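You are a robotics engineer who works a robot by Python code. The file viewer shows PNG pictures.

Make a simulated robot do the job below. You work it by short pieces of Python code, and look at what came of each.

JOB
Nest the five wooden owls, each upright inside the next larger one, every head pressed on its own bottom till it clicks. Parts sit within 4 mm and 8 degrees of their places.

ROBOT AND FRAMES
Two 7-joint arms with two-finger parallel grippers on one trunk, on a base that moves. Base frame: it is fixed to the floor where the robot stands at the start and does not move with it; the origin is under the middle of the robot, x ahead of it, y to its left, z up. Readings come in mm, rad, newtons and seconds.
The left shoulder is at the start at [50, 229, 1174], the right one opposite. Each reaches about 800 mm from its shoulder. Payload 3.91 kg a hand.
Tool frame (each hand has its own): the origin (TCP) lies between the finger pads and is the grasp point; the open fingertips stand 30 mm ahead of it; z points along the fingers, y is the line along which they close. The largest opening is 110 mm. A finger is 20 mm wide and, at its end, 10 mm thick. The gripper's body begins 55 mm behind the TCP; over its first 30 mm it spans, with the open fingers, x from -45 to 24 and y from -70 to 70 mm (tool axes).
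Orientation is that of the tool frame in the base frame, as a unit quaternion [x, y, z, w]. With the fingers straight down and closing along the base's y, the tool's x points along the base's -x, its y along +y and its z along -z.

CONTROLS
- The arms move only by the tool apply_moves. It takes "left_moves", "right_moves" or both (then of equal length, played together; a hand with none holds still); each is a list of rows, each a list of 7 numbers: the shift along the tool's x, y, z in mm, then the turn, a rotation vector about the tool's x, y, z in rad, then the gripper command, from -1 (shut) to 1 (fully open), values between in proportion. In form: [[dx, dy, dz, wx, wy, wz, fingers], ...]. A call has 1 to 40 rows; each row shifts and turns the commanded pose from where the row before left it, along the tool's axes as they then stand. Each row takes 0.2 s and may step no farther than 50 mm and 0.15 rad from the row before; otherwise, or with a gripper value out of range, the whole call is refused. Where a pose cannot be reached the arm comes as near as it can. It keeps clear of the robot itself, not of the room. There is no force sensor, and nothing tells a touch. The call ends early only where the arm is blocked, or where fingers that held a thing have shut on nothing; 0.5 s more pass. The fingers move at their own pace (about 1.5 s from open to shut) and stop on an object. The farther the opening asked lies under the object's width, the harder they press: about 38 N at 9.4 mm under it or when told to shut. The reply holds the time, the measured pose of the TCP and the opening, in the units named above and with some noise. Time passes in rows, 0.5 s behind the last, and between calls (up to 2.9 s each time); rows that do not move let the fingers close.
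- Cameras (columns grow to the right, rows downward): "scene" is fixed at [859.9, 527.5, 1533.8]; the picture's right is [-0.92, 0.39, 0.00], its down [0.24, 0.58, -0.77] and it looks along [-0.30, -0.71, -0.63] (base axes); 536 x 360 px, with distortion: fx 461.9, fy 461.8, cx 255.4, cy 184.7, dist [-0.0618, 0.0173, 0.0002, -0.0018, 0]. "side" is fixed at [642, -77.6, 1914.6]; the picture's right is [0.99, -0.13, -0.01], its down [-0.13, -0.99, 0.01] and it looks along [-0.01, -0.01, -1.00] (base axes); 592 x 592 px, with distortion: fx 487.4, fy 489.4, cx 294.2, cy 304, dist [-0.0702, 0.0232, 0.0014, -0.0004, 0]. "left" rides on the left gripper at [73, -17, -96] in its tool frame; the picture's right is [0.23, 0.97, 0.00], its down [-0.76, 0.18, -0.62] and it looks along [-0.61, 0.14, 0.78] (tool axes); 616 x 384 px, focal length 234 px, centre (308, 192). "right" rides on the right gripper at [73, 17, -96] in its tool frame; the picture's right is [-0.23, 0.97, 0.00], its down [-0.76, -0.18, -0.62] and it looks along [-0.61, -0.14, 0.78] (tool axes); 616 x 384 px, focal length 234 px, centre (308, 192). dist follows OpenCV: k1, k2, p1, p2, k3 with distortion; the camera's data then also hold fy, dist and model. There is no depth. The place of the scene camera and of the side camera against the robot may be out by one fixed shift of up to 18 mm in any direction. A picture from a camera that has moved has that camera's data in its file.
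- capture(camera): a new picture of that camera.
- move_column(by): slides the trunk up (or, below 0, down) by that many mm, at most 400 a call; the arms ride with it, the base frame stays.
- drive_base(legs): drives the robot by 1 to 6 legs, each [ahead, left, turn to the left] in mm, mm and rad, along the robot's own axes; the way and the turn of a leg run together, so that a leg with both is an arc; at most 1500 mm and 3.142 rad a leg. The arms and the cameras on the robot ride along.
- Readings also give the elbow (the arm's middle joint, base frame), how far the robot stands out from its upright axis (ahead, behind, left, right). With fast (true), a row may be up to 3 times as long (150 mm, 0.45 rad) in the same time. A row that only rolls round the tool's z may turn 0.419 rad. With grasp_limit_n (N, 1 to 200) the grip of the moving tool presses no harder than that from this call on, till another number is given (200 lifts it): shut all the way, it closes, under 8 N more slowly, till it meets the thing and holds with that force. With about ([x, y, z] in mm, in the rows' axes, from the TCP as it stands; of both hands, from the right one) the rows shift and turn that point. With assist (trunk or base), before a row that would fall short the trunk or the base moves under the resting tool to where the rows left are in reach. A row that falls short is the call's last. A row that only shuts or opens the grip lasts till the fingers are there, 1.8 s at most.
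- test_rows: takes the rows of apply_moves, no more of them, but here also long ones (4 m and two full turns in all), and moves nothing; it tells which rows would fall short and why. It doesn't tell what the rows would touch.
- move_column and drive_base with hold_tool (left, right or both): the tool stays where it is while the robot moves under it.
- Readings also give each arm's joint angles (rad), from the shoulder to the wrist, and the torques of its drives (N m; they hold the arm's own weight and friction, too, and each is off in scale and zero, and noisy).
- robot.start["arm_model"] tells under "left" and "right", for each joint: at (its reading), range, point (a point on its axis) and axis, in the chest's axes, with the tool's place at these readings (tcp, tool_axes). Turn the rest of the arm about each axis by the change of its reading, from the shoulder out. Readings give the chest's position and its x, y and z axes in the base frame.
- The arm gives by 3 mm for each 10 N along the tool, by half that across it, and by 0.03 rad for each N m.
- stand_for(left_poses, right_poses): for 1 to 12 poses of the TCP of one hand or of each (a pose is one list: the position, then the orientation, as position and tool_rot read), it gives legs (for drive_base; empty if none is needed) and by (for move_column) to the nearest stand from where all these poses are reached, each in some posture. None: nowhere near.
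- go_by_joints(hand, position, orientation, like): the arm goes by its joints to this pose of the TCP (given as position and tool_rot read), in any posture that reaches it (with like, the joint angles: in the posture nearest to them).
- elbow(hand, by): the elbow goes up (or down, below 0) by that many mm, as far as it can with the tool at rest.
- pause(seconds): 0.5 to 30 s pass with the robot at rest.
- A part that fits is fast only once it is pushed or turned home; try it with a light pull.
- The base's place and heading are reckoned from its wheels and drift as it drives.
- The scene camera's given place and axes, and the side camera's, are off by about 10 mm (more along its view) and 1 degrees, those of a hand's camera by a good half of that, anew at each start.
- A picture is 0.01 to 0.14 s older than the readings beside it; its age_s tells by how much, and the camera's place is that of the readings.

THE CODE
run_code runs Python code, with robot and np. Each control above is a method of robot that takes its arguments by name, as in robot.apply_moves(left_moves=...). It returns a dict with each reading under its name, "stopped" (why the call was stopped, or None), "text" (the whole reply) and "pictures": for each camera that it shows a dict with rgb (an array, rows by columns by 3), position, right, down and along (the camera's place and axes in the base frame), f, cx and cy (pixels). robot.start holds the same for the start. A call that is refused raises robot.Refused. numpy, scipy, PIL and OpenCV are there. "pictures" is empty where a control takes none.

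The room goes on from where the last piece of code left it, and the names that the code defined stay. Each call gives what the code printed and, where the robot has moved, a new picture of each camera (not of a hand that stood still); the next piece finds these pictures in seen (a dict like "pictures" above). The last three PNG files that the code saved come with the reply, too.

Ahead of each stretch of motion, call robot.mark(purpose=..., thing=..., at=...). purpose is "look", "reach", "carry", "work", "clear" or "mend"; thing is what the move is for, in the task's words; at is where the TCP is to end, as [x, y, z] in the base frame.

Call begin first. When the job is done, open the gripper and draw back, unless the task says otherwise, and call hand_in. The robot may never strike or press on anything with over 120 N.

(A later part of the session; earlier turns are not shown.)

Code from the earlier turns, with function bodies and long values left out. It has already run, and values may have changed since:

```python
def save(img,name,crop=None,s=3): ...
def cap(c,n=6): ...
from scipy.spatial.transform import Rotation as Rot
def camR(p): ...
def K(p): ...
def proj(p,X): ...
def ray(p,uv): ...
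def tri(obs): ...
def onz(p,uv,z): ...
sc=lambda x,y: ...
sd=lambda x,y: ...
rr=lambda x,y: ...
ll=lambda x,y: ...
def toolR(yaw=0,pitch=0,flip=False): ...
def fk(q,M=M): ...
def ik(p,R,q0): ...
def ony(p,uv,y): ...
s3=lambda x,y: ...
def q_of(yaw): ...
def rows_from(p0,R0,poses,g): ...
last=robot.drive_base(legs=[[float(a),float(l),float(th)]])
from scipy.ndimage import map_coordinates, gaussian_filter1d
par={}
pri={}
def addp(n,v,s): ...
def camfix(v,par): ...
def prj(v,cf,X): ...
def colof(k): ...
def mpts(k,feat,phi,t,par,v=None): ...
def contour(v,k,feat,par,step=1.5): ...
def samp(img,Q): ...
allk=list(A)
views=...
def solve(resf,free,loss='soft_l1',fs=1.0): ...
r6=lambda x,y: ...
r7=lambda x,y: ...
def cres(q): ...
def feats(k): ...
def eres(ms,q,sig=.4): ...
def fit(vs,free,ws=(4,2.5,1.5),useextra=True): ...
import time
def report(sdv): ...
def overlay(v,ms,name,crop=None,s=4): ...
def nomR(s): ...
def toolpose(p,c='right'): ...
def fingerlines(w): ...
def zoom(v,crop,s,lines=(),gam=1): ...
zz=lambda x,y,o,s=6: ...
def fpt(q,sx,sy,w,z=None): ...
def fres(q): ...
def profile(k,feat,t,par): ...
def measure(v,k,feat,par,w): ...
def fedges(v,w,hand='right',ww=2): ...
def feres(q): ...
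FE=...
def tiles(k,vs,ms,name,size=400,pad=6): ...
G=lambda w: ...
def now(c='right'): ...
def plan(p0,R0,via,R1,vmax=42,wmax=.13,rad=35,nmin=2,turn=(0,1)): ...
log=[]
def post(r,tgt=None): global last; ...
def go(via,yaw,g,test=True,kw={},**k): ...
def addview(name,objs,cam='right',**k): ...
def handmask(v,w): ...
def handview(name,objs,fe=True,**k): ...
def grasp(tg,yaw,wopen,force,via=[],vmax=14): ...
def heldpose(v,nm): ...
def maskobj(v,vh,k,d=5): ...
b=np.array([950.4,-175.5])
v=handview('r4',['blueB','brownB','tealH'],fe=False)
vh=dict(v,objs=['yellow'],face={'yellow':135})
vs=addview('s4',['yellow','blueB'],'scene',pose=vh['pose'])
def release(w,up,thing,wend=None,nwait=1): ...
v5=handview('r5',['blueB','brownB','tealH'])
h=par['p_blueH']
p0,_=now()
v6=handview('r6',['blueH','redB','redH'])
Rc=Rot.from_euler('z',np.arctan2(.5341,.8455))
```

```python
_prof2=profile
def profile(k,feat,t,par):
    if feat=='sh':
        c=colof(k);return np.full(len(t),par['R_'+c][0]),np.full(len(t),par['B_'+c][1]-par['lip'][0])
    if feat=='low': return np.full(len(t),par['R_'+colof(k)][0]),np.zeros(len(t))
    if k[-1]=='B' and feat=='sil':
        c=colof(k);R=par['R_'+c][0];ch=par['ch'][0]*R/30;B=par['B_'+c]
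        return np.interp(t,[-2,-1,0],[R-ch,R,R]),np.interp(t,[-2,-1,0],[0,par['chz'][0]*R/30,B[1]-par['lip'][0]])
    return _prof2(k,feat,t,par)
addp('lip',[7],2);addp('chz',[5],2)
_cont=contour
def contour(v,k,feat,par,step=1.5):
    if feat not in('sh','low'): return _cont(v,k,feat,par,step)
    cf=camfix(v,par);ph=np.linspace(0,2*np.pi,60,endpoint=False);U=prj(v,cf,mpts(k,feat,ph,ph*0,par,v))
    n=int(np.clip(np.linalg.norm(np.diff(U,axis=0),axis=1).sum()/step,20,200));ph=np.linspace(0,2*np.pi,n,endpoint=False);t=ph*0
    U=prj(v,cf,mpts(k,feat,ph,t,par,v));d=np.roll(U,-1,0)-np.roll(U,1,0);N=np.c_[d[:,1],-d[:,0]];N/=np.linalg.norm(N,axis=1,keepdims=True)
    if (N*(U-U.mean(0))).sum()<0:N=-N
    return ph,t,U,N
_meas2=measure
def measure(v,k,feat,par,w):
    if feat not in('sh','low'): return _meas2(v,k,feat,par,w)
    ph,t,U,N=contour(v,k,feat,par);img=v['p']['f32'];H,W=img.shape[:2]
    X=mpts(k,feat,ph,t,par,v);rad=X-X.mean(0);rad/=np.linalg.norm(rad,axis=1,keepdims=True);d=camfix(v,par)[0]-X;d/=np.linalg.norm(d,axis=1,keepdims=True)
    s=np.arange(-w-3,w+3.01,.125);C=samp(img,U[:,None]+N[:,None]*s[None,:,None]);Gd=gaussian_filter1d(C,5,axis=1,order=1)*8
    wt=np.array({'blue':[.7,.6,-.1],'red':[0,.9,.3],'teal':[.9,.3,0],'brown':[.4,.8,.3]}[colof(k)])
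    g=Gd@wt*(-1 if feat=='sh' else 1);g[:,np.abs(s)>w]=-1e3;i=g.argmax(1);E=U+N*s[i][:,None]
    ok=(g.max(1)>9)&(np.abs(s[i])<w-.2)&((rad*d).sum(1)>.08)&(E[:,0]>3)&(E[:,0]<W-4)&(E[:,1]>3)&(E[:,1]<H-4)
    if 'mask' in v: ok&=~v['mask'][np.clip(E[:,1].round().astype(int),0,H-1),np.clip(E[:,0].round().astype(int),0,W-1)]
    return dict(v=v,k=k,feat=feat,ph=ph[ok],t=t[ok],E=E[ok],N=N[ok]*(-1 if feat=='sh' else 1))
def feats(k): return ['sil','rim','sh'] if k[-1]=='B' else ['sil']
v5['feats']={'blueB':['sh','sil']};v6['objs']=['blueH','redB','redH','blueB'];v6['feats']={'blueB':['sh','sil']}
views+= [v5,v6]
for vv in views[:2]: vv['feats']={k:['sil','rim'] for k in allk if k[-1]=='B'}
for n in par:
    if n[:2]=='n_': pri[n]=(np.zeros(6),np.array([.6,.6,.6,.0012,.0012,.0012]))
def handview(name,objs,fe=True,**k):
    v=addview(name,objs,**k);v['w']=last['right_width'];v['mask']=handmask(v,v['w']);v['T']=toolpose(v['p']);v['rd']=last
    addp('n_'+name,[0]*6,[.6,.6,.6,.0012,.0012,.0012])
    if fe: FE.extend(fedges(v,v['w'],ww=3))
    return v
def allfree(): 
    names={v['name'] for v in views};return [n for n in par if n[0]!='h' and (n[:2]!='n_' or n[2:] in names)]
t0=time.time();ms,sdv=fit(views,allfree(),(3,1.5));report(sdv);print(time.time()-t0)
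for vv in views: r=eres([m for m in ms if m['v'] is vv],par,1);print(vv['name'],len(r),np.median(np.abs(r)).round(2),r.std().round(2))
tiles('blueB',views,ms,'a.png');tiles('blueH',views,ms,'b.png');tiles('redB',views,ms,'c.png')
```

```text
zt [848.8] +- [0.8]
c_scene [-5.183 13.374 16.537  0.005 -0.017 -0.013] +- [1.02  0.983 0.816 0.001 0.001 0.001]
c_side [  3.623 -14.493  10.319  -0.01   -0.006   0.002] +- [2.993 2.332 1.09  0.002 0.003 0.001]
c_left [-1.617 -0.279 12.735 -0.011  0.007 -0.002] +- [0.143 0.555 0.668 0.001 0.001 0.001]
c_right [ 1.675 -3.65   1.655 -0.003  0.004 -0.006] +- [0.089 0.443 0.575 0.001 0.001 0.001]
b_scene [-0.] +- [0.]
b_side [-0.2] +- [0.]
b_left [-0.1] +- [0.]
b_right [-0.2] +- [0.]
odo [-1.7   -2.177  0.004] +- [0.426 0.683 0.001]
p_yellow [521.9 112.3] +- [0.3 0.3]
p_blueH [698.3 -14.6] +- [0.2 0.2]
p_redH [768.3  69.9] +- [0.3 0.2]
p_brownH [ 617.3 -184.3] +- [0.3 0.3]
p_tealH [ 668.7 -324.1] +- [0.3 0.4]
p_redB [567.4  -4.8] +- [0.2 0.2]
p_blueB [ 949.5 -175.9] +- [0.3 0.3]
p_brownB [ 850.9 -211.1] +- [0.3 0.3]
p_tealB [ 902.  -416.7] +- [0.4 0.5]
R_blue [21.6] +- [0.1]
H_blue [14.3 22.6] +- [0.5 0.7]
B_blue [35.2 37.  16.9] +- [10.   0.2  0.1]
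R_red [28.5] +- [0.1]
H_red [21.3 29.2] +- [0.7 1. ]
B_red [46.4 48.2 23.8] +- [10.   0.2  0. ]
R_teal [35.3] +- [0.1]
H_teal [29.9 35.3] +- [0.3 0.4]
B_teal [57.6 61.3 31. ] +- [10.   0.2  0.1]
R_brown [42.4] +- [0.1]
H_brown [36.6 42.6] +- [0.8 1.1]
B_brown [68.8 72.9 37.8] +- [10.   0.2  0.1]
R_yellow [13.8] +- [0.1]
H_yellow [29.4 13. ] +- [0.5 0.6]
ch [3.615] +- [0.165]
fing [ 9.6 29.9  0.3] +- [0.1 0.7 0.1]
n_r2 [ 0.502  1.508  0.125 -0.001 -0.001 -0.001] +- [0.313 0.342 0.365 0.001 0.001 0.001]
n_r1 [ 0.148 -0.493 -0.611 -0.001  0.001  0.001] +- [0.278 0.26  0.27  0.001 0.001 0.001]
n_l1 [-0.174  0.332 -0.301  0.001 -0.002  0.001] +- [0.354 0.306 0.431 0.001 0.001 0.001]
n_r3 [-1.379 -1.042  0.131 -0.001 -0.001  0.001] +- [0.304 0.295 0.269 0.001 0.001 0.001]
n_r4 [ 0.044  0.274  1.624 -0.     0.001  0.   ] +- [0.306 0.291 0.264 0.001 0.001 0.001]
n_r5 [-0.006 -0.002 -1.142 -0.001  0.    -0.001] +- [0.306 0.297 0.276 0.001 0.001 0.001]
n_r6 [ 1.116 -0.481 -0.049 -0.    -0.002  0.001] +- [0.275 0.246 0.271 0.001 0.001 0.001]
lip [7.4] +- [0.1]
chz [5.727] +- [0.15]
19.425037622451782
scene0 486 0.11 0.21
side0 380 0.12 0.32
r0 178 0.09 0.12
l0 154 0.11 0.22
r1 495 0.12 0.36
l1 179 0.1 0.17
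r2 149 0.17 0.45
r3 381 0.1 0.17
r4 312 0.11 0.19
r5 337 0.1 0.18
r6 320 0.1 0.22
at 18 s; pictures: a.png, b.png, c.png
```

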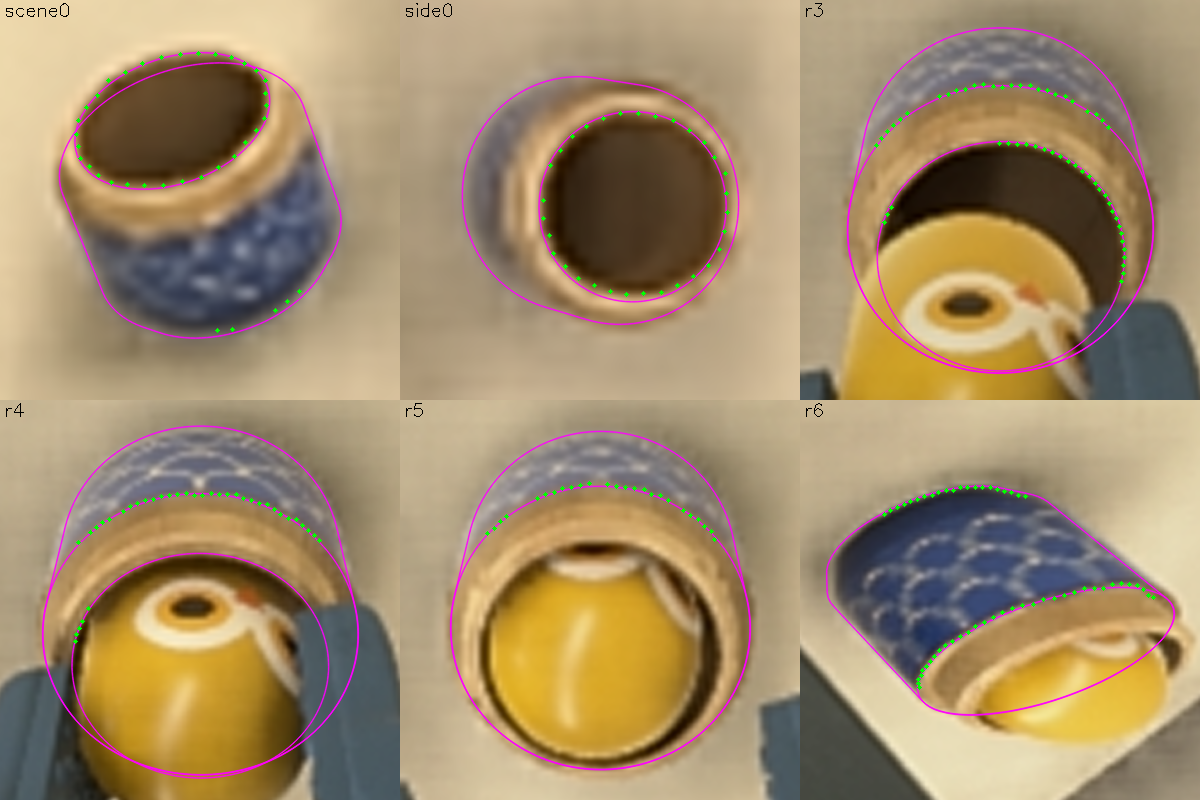

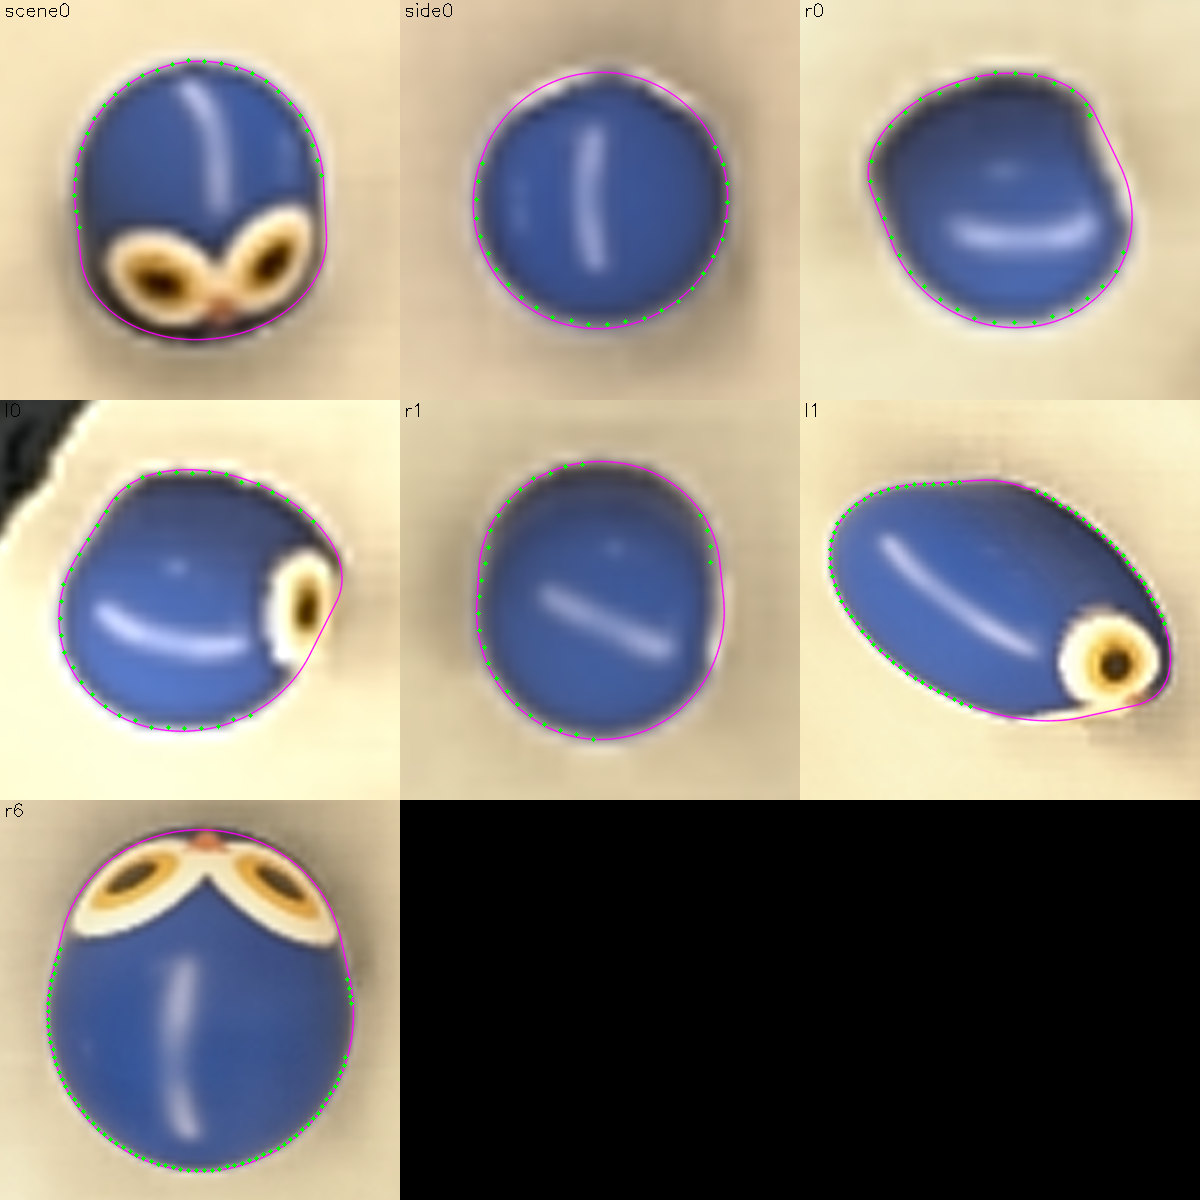

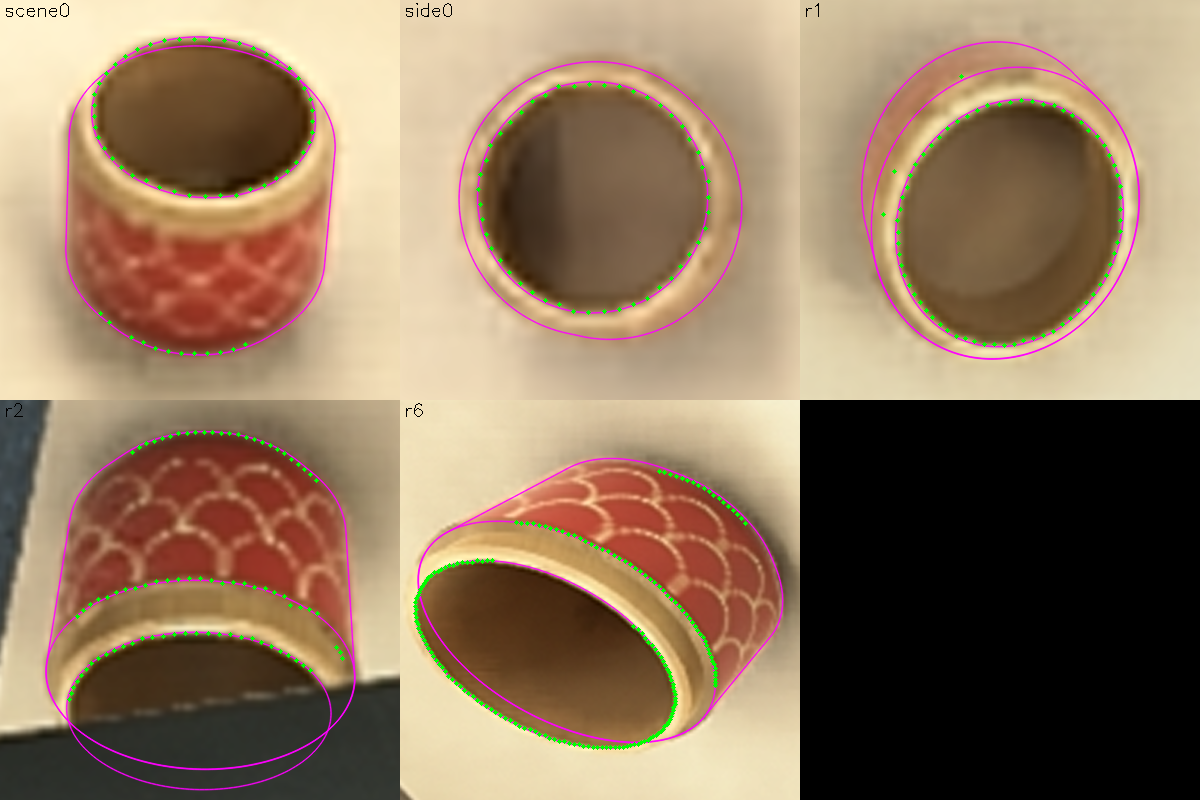

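```python
def freepose(nm):
    def f(L,q):
        h=q[nm];return Rot.from_rotvec([h[3],h[4],0]).apply(L)+[h[0],h[1],q['zt'][0]+h[2]]
    return f
addp('h_y2',[*par['p_blueB'],4,0,0],[3,3,4,.001,.001])
vsx=[dict(vv,objs=['yellow'],pose={'yellow':freepose('h_y2')},face={'yellow':85}) for vv in (v5,v6,addview('s6',[],'scene'),addview('d6',[],'side'))]
for w in(3,1.5):
    mm=[measure(vv,'yellow','sil',par,w) for vv in vsx]
    for m in mm:
        ok=m['t']>.5
        for n in('ph','t','E','N'):m[n]=m[n][ok]
    s_=solve(lambda q:eres([m for m in mm if len(m['t'])],q),['h_y2'],'cauchy')
print('yellow',par['h_y2'],s_);tiles('yellow',vsx,mm,'a.png')
CH=np.array([230.7,-88.7,1174.1])
def now(c='right'):
    t,R=toolpose(robot.capture(camera=c)['pictures'][c],c)
    if c=='right':
        tf,Rf,_=fk(np.array(last['right_joint angles']));tf=Rc.apply(tf)+CH
        t=.5*tf+.25*t+.25*np.array(last['right_position'])
    return t,R
grasp([*par['p_blueH'],888.5],-85,64,200)
```

```text
yellow [ 950.384 -177.49     4.265    0.       0.   ] {'h_y2': array([0.718, 0.694, 0.378, 0.001, 0.001])}
t 20.3 stopped None tcp [698.46 -14.38 890.33] read [699.6, -14.8, 890.6] yaw,tilt [-84.96  -0.08  -0.1 ] w 42.0 err [0.17 0.26 1.83]
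  q [1.653, 0.752, -1.981, 1.854, -1.613, 1.216, 0.0] tau [13.16, -0.02, 5.62, 0.0, 0.0, -0.08, -0.04] chest [230.0, -89.2, 1174.3]
at 20 s; pictures: scene, right, side, a.png
```

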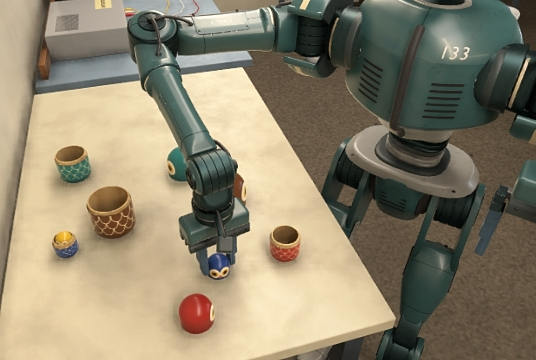

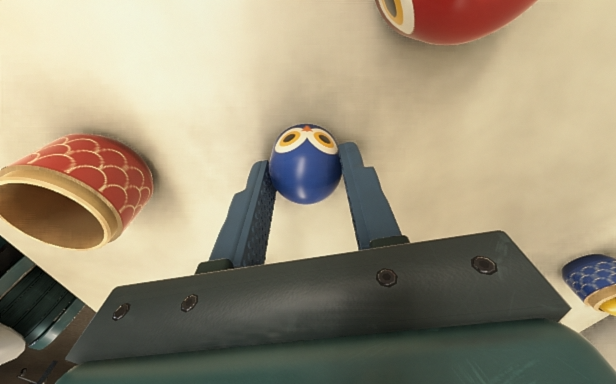

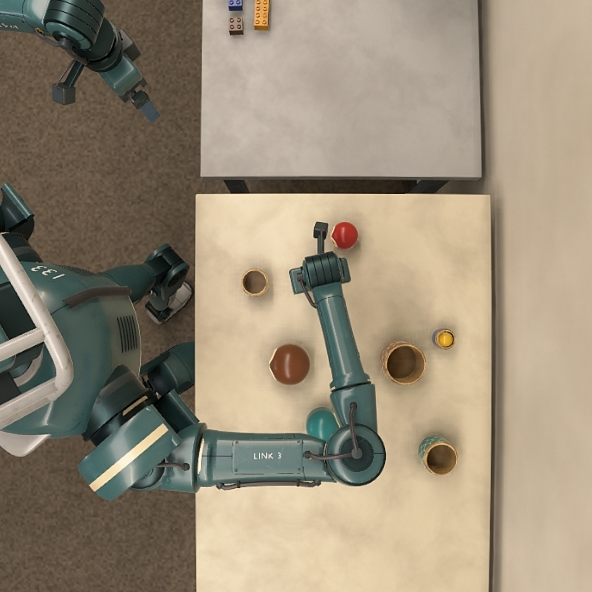

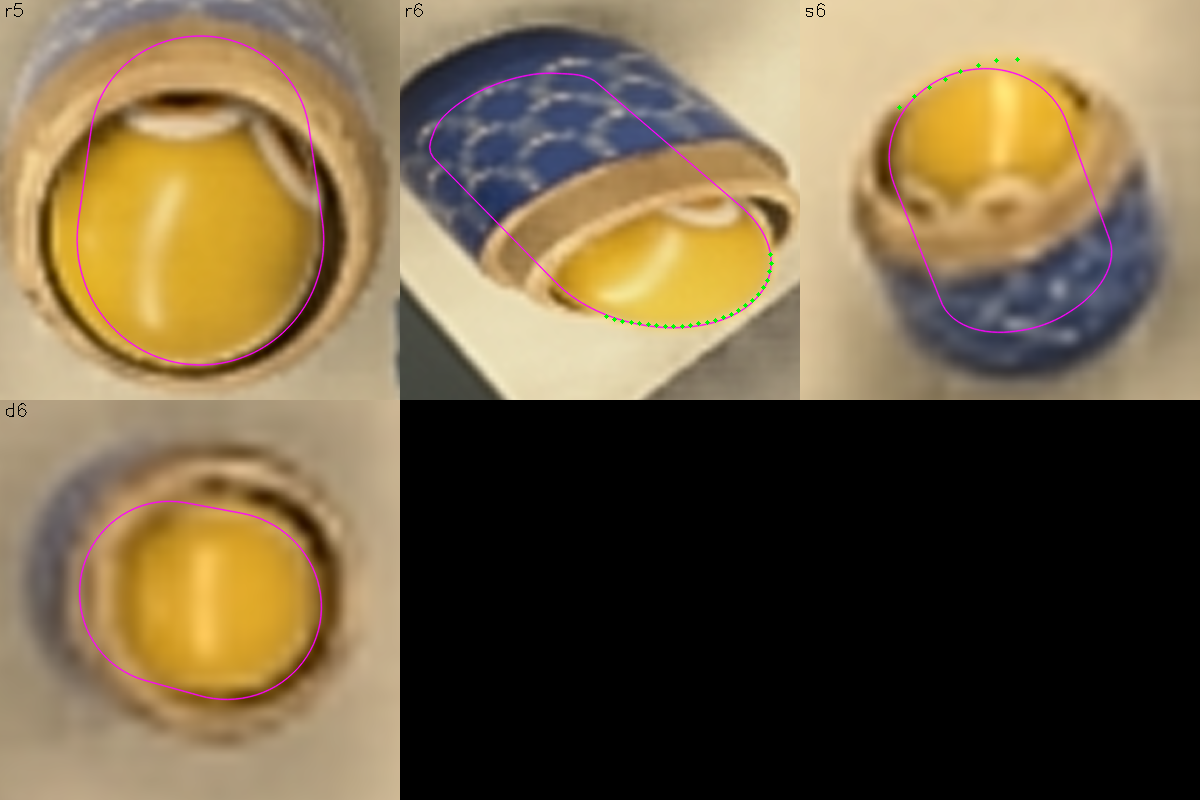

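```python
def heldpose(v,nm):
    T=v['T'];F=Rot.from_quat([0,1,0,0]);vv=v
    def f(L,q):
        h=q[nm]
        X=F.apply(L)+[0,0,h[2]-25];X=Rot.from_rotvec([h[3],h[4],0]).apply(X)+[h[0],h[1],25]
        t,R=truetool(vv,q);return X@R.T+t
    return f
def truetool(v,q):
    t,R=v['T'];R=R.as_matrix()
    if 'n_'+v['name'] not in q: return t,R
    p1,R1=camfix(v,q);p0,R0=camfix(dict(v,name='_'),q);D=R1.T@R0
    return p1+D@(t-p0),D@R
def heldview(v,k,nm,fc): return dict(v,objs=[k],pose={k:heldpose(v,nm)},face={k:fc},feats={k:['sil']})
v7=handview('r7',['redB','redH','blueB'],fe=False,feats={'blueB':['sh']})
m_,s_=fit([v7],['n_r7'],(3,1.5),False);t,R=truetool(v7,par);print('true tcp',t,par['n_r7'])
addp('h_b',[0,0,t[2]-par['zt'][0],0,0],[3,3,.5,.01,.01]);vh7=heldview(v7,'blueH','h_b',82+85)
m_,s_=fit([vh7],['h_b'],(3,1.5),False);print('held',par['h_b'],s_,'expected',(np.r_[par['p_blueH'],par['zt']]-t)@R)
p0,_=now();b=par['p_blueB']
robot.mark(purpose='carry',thing='blue head onto the blue bottom',at=[float(b[0]),float(b[1]),928])
go([[p0[0],p0[1],972],[b[0],b[1],980],[b[0],b[1],948]],-85,-1,vmax=42,rad=40)
```

```text
true tcp [698.69  -14.471 890.292] [ 0.392 -1.081  0.176 -0.    -0.     0.   ]
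held [-0.044 -0.027 41.582 -0.003 -0.002] {'h_b': array([0.402, 0.15 , 0.456, 0.01 , 0.01 ])} expected [-0.055 -0.466 41.476]
t 23.3 stopped None tcp [ 947.94 -176.65  945.32] read [947.6, -176.5, 945.6] yaw,tilt [-84.92   0.19  -0.11] w 42.0 err [-1.53 -0.76 -2.68]
  q [1.658, 0.869, -1.906, 0.948, -1.365, 1.391, -1.044] tau [14.72, -0.97, 4.92, -1.45, 0.08, -0.14, -0.07] chest [230.1, -89.2, 1174.5]
at 23 s; pictures: scene, right, side
```

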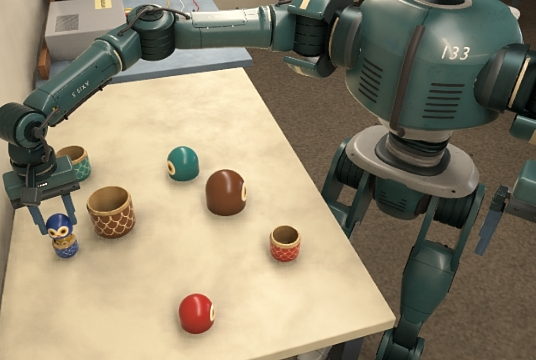

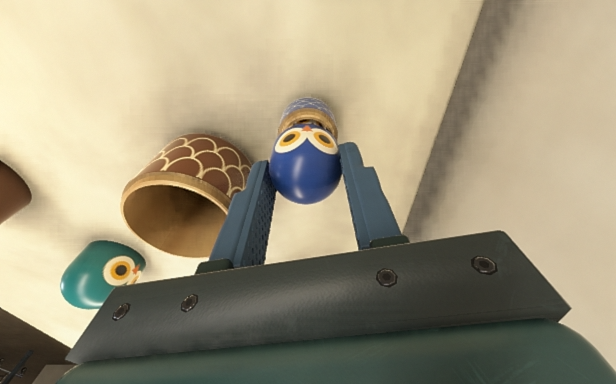

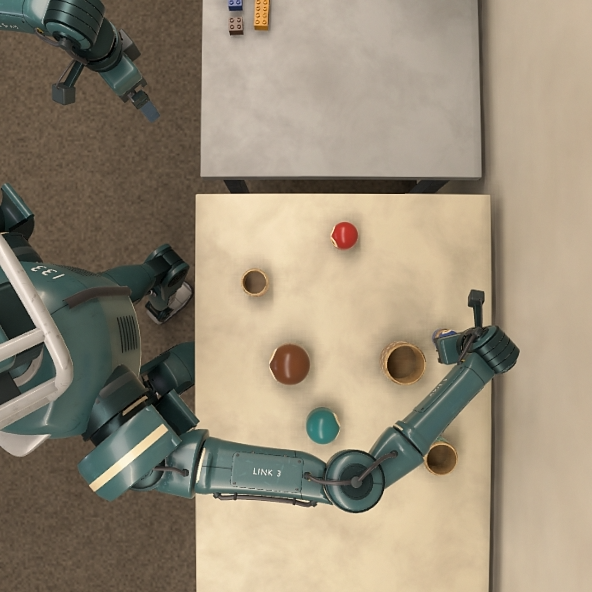

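```python
cnt=[7]
def locate(objs,held=None,target=None,ft={},free=[],ws=(3,1.5),crop=(240,80,380,220),s=7,show=True):
    cnt[0]+=1;name='r%d'%cnt[0]
    v=handview(name,objs,fe=False,feats=ft);vh=None;mh=[]
    if held:
        k,nm,fc=held;vh=heldview(v,k,nm,fc);mh,s_=fit([vh],[nm],(3,1.5),False);maskobj(v,vh,k);print('held',par[nm])
    m_,s_=fit([v],['n_'+name]+free,ws,False);t,R=truetool(v,par)
    print('true tcp',t.round(2),'+-',s_['n_'+name][:3].round(2),'blend',now()[0].round(2),{n:par[n].round(2) for n in free})
    print('  res',[(m['k'],m['feat'],len(m['t']),np.median(np.abs(eres([m],par,1))).round(2).item()) for m in m_])
    v['t']=t;v['vh']=vh;v['ms']=m_
    if held:
        c=vh['pose'][k](np.array([[0,0,0.],[0,0,1.]]),par);v['base']=c[0];print('  held base',c[0].round(2),'axis',(c[1]-c[0]).round(4),'height',(c[0][2]-par['zt'][0]).round(2))
        if target: v['d']=par['p_'+target]-c[0][:2];print('  to go',v['d'].round(2),'gap to lip',(c[0][2]-par['zt'][0]-par['B_'+colof(target)][1]).round(2))
    if show:
        vo=dict(v)
        if held: vo.update(objs=objs+[k],pose=vh['pose'],feats={**ft,k:['sil']})
        overlay(vo,[dict(m,v=vo) for m in m_+mh],'a.png',crop,s)
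    return v
HB=('blueH','h_b',167)
v=locate(['blueB','brownB','tealH','brownH'],HB,'blueB',{'blueB':['sh']})
def rel(d_list,yaw,g,**k):
    p0,_=now();go([p0+np.array(d) for d in d_list],yaw,g,**k)
gap=v['base'][2]-par['zt'][0]-37
assert np.linalg.norm(v['d'])<4
rel([[*v['d'],-6],[*v['d'],-(gap-3)]],-84.92,-1,vmax=5,rad=3)
v=locate(['blueB','brownB','tealH','brownH'],HB,'blueB',{'blueB':['sh']})
save(v['p']['rgb'],'b.png',(240,80,380,220),7);save(cap('scene',2)['rgb'],'c.png',(20,185,110,270),10)
```

```text
held [-0.003 -0.084 41.579 -0.002 -0.001]
true tcp [ 948.22 -176.42  946.31] +- [0.11 0.09 0.15] blend [ 947.94 -176.65  945.32] {}
  res [('blueB', 'sh', 19, 0.11), ('brownB', 'sil', 14, 0.16), ('brownB', 'rim', 93, 0.1), ('brownB', 'sh', 40, 0.16), ('tealH', 'sil', 103, 0.07), ('brownH', 'sil', 14, 0.06)]
  held base [ 948.01 -176.51  904.73] axis [0.002 0.003 1.   ] height 55.91
  to go [1.46 0.62] gap to lip 18.9
t 24.6 stopped None tcp [ 950.83 -176.2   930.74] read [951.5, -176.6, 930.0] yaw,tilt [-84.82   0.16  -0.07] w 42.0 err [ 1.43 -0.18  1.33]
  q [1.623, 0.853, -1.902, 0.918, -1.361, 1.367, -1.059] tau [14.62, 0.16, 4.62, -1.61, 0.03, -0.15, -0.07] chest [230.0, -89.2, 1174.5]
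held [ 0.081 -0.081 41.504 -0.001 -0.001]
true tcp [ 950.91 -176.4   931.76] +- [0.14 0.1  0.16] blend [ 950.83 -176.2   930.74] {}
  res [('blueB', 'sh', 13, 0.14), ('brownB', 'sil', 10, 0.26), ('brownB', 'rim', 93, 0.12), ('brownB', 'sh', 41, 0.09), ('tealH', 'sil', 106, 0.07), ('brownH', 'sil', 5, 0.09)]
  held base [ 950.69 -176.38  890.26] axis [0.002 0.002 1.   ] height 41.44
  to go [-1.22  0.5 ] gap to lip 4.43
at 25 s; pictures: scene, right, side, a.png, b.png, c.png
```

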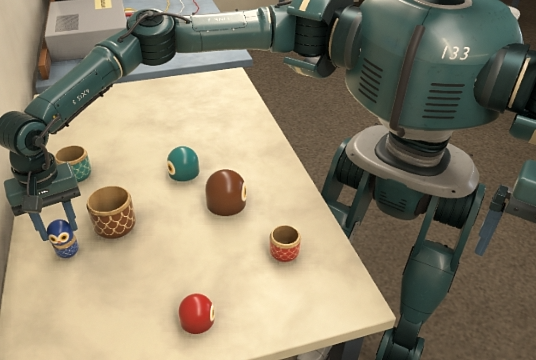

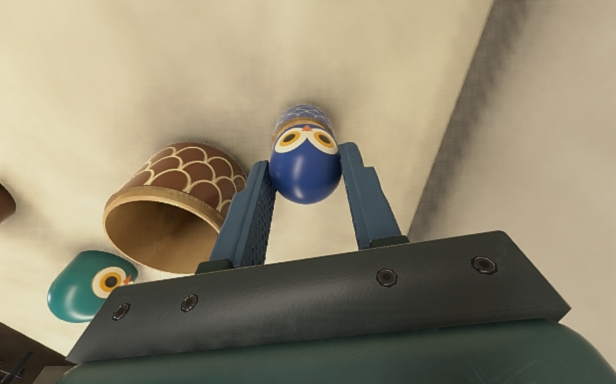

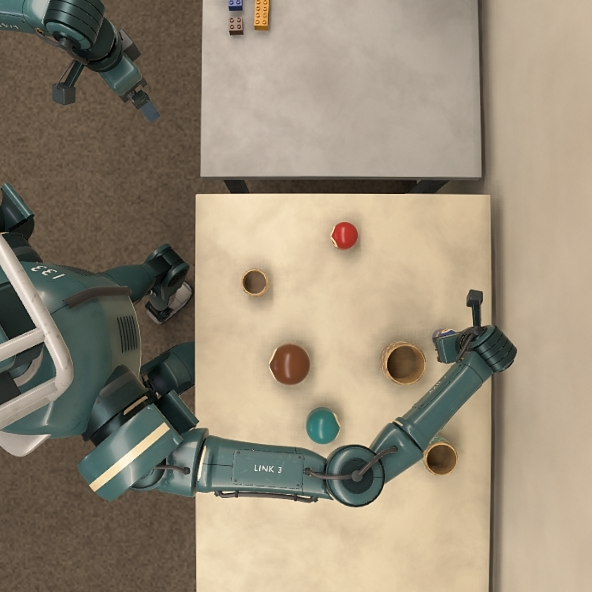

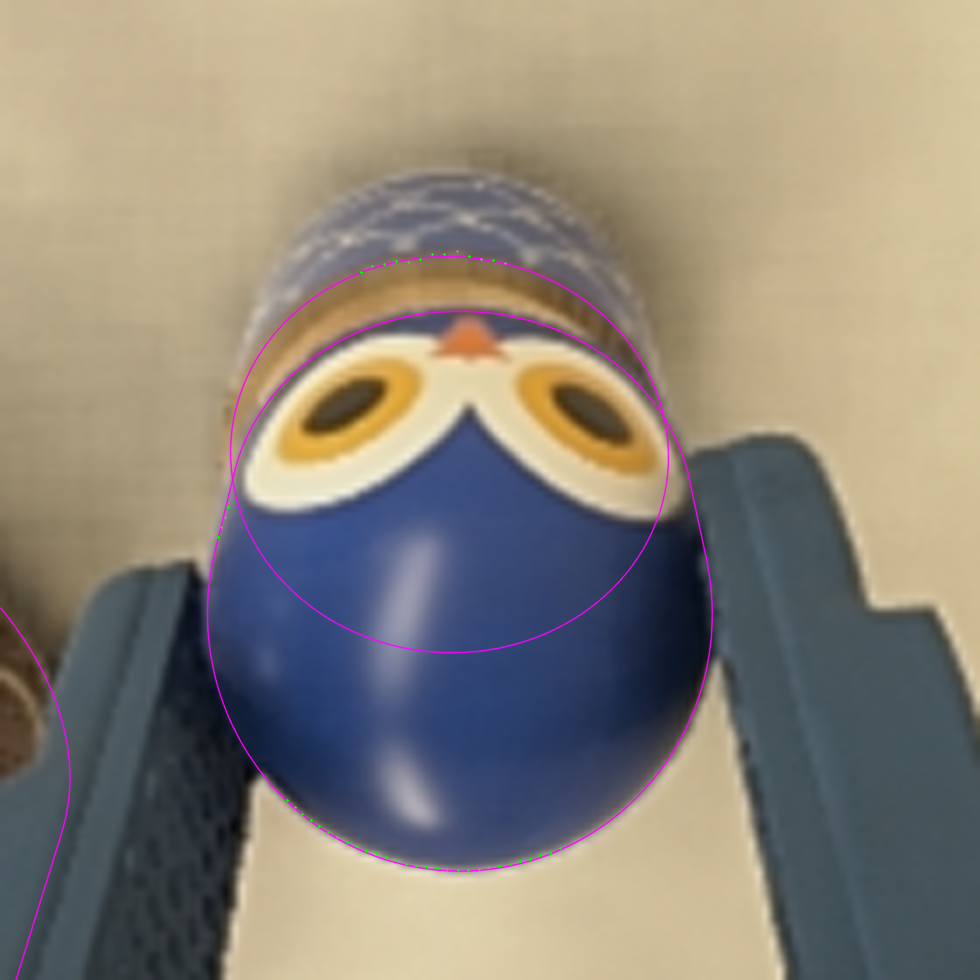

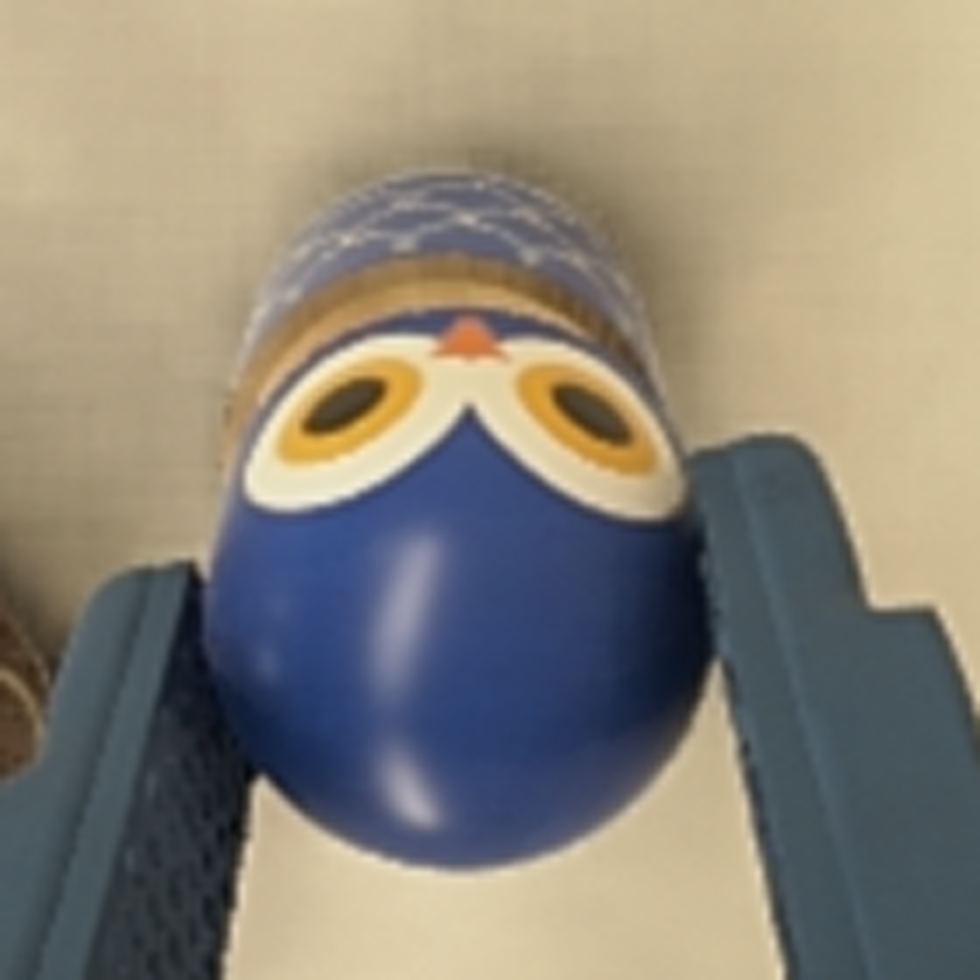

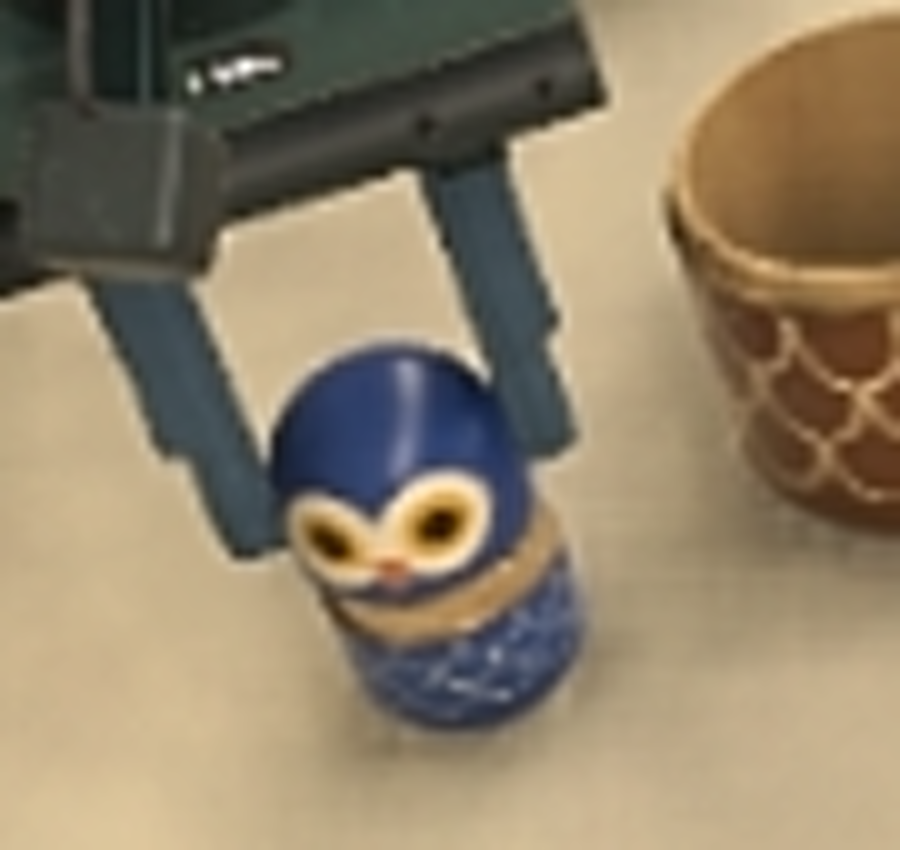

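```python
def force(r=None):
    r=r or last;q=np.array(r['right_joint angles']);J=[]
    for i in range(7):
        d=np.zeros(7);d[i]=1e-4;J.append(Rc.apply(fk(q+d)[0]-fk(q)[0])/1e-4/1000)
    return np.array(J),np.array(r['right_joint torques'])
def dforce(r0):
    J,t1=force();_,t0=force(r0);return np.linalg.lstsq(J,t1-t0,rcond=None)[0].round(1)
def steps(ds,g=-1):
    _,R=now();post(robot.apply_moves(right_moves=[[*map(float,R.inv().apply(d)),0,0,0,g] for d in ds]))
free_rd=last
robot.mark(purpose='work',thing='press the blue head on its bottom',at=[949.5,-175.9,920])
steps([[-.7,.2,-1],[-.4,.1,-1.5],[0,0,-2],[0,0,-2],[0,0,-2],[0,0,-2],[0,0,-2]])
print('push',dforce(free_rd))
v=locate(['brownB','tealH'],HB,'blueB')
save(v['p']['rgb'],'b.png',(240,80,380,220),7);save(cap('scene',2)['rgb'],'c.png',(20,185,110,270),10)
```

```text
t 26.2 stopped None tcp [ 950.51 -175.92  921.07] read [950.3, -175.7, 922.2] yaw,tilt [-84.81   0.07   0.08] w 42.0 
  q [1.602, 0.85, -1.901, 0.913, -1.363, 1.344, -1.061] tau [11.46, 0.4, 3.54, -1.36, 0.03, -0.12, -0.08] chest [230.1, -90.0, 1173.5]
push [ 0.1 -0.2 -5.9]
held [ 0.05  -0.076 41.538 -0.004 -0.001]
true tcp [ 950.54 -175.97  921.99] +- [0.17 0.13 0.21] blend [ 950.51 -175.92  921.07] {}
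  res [('brownB', 'sil', 8, 0.15), ('brownB', 'rim', 87, 0.11), ('brownB', 'sh', 43, 0.18), ('tealH', 'sil', 84, 0.08)]
  held base [ 950.47 -175.89  880.46] axis [-0.003 -0.     1.   ] height 31.64
  to go [-1.    0.01] gap to lip -5.37
at 26 s; pictures: scene, right, side, a.png, b.png, c.png
```

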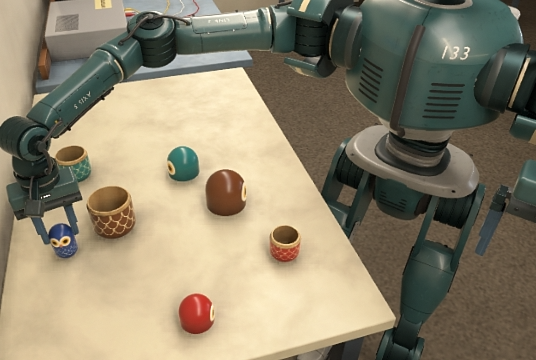

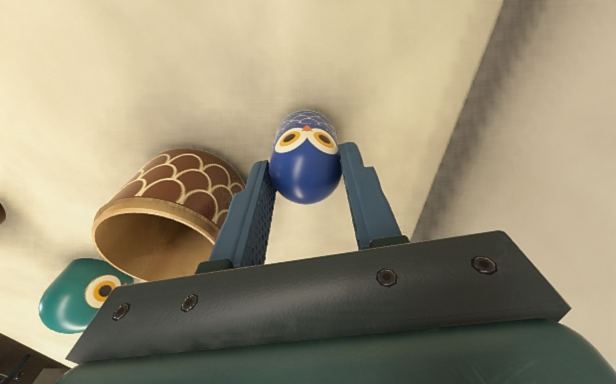

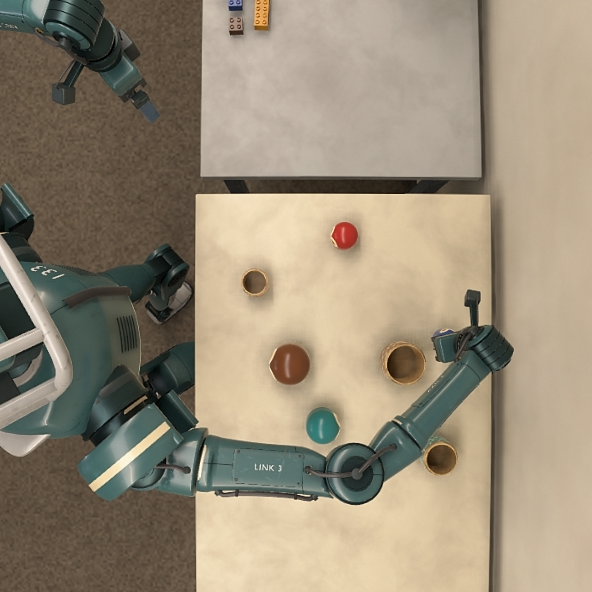

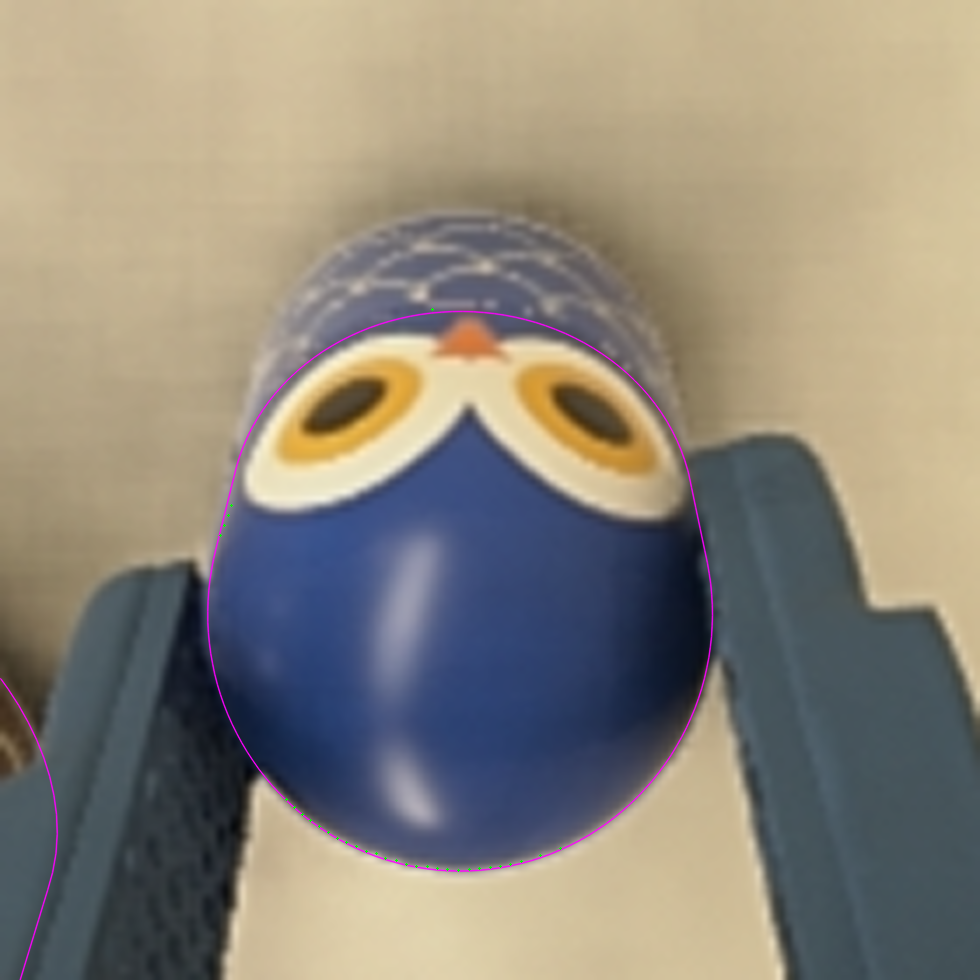

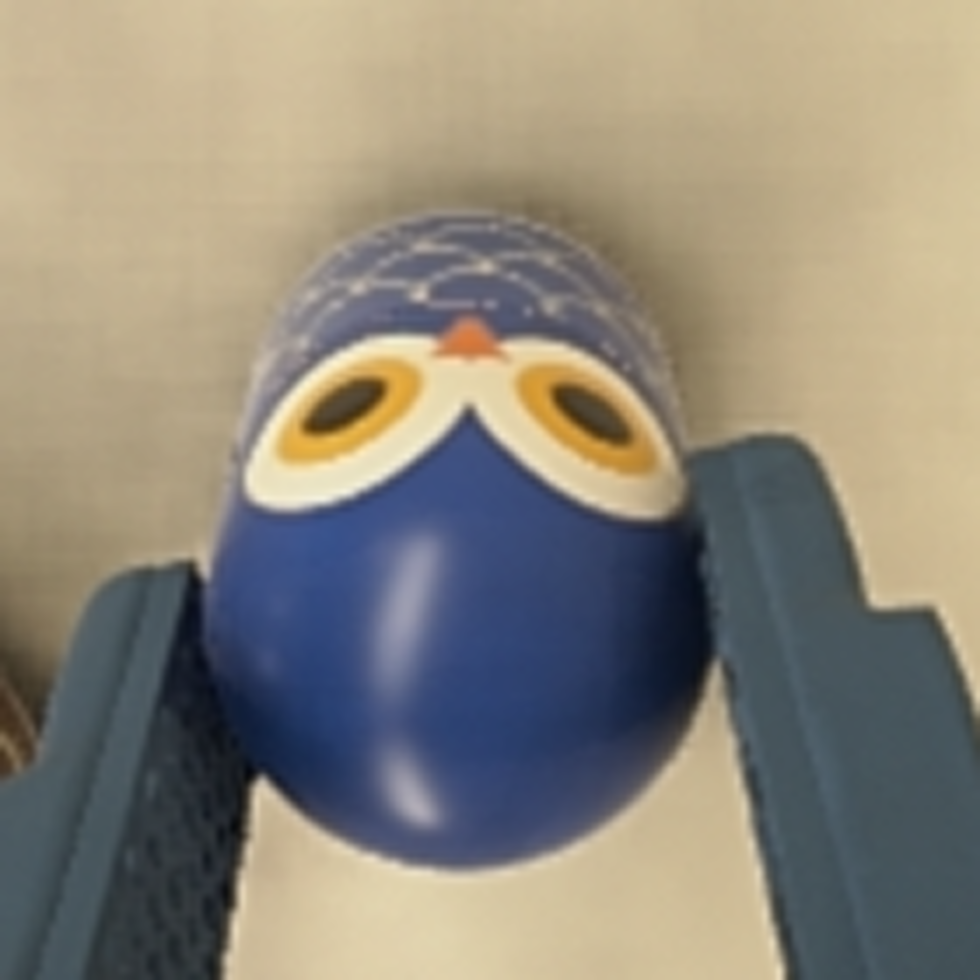

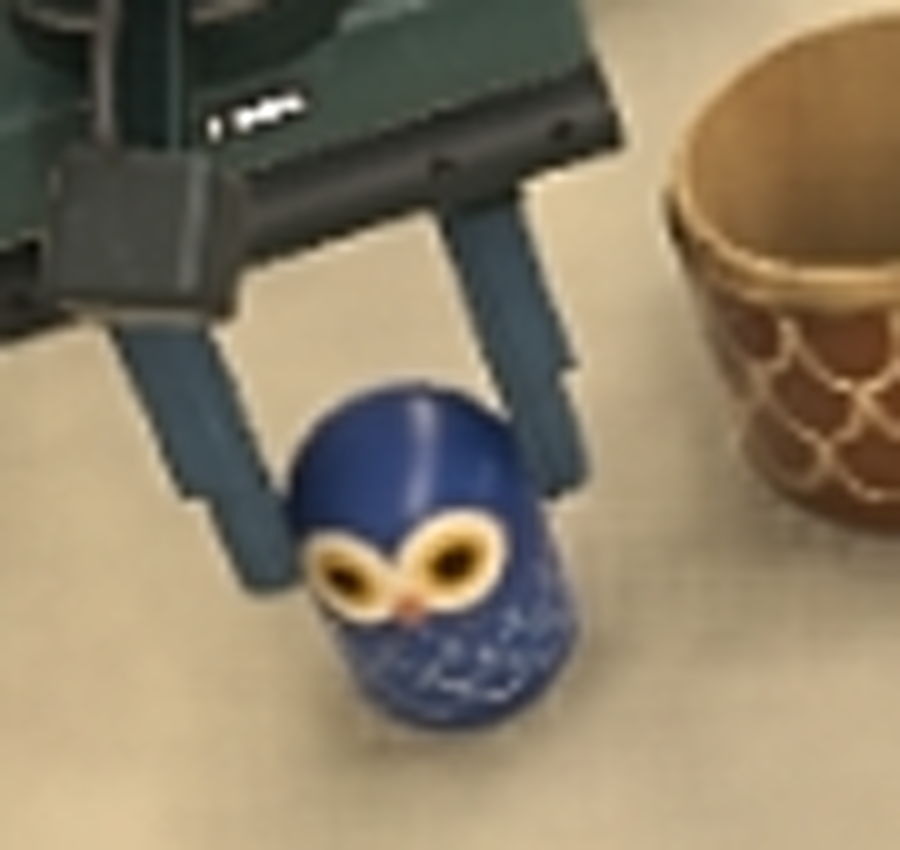

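```python
vprev=v
steps([[0,0,-2],[0,0,-2],[0,0,-2],[0,0,-1.5]])
print('push',dforce(free_rd))
v=locate(['brownB','tealH'],HB,'blueB',show=False)
save(np.hstack([vprev['p']['rgb'][100:215,260:350],v['p']['rgb'][100:215,260:350]]),'b.png',None,8);save(cap('scene',2)['rgb'],'c.png',(20,185,110,270),10)
```

```text
t 27.3 stopped None tcp [ 951.72 -175.56  919.02] read [951.1, -176.2, 920.4] yaw,tilt [-85.06   0.06  -0.08] w 42.0 
  q [1.593, 0.841, -1.897, 0.897, -1.361, 1.342, -1.065] tau [6.23, -1.63, 1.7, 0.75, 0.42, -1.08, 0.0] chest [228.6, -88.8, 1173.2]
push [  1.2   4.1 -17.9]
held [-0.119 -0.1   41.659 -0.003 -0.002]
true tcp [ 950.66 -175.76  920.87] +- [0.17 0.13 0.21] blend [ 951.72 -175.56  919.02] {}
  res [('brownB', 'sil', 8, 0.25), ('brownB', 'rim', 82, 0.1), ('brownB', 'sh', 43, 0.1), ('tealH', 'sil', 80, 0.1)]
  held base [ 950.68 -175.9   879.21] axis [-0.004  0.001  1.   ] height 30.4
  to go [-1.21  0.01] gap to lip -6.62
at 27 s; pictures: scene, side, b.png, c.png
```

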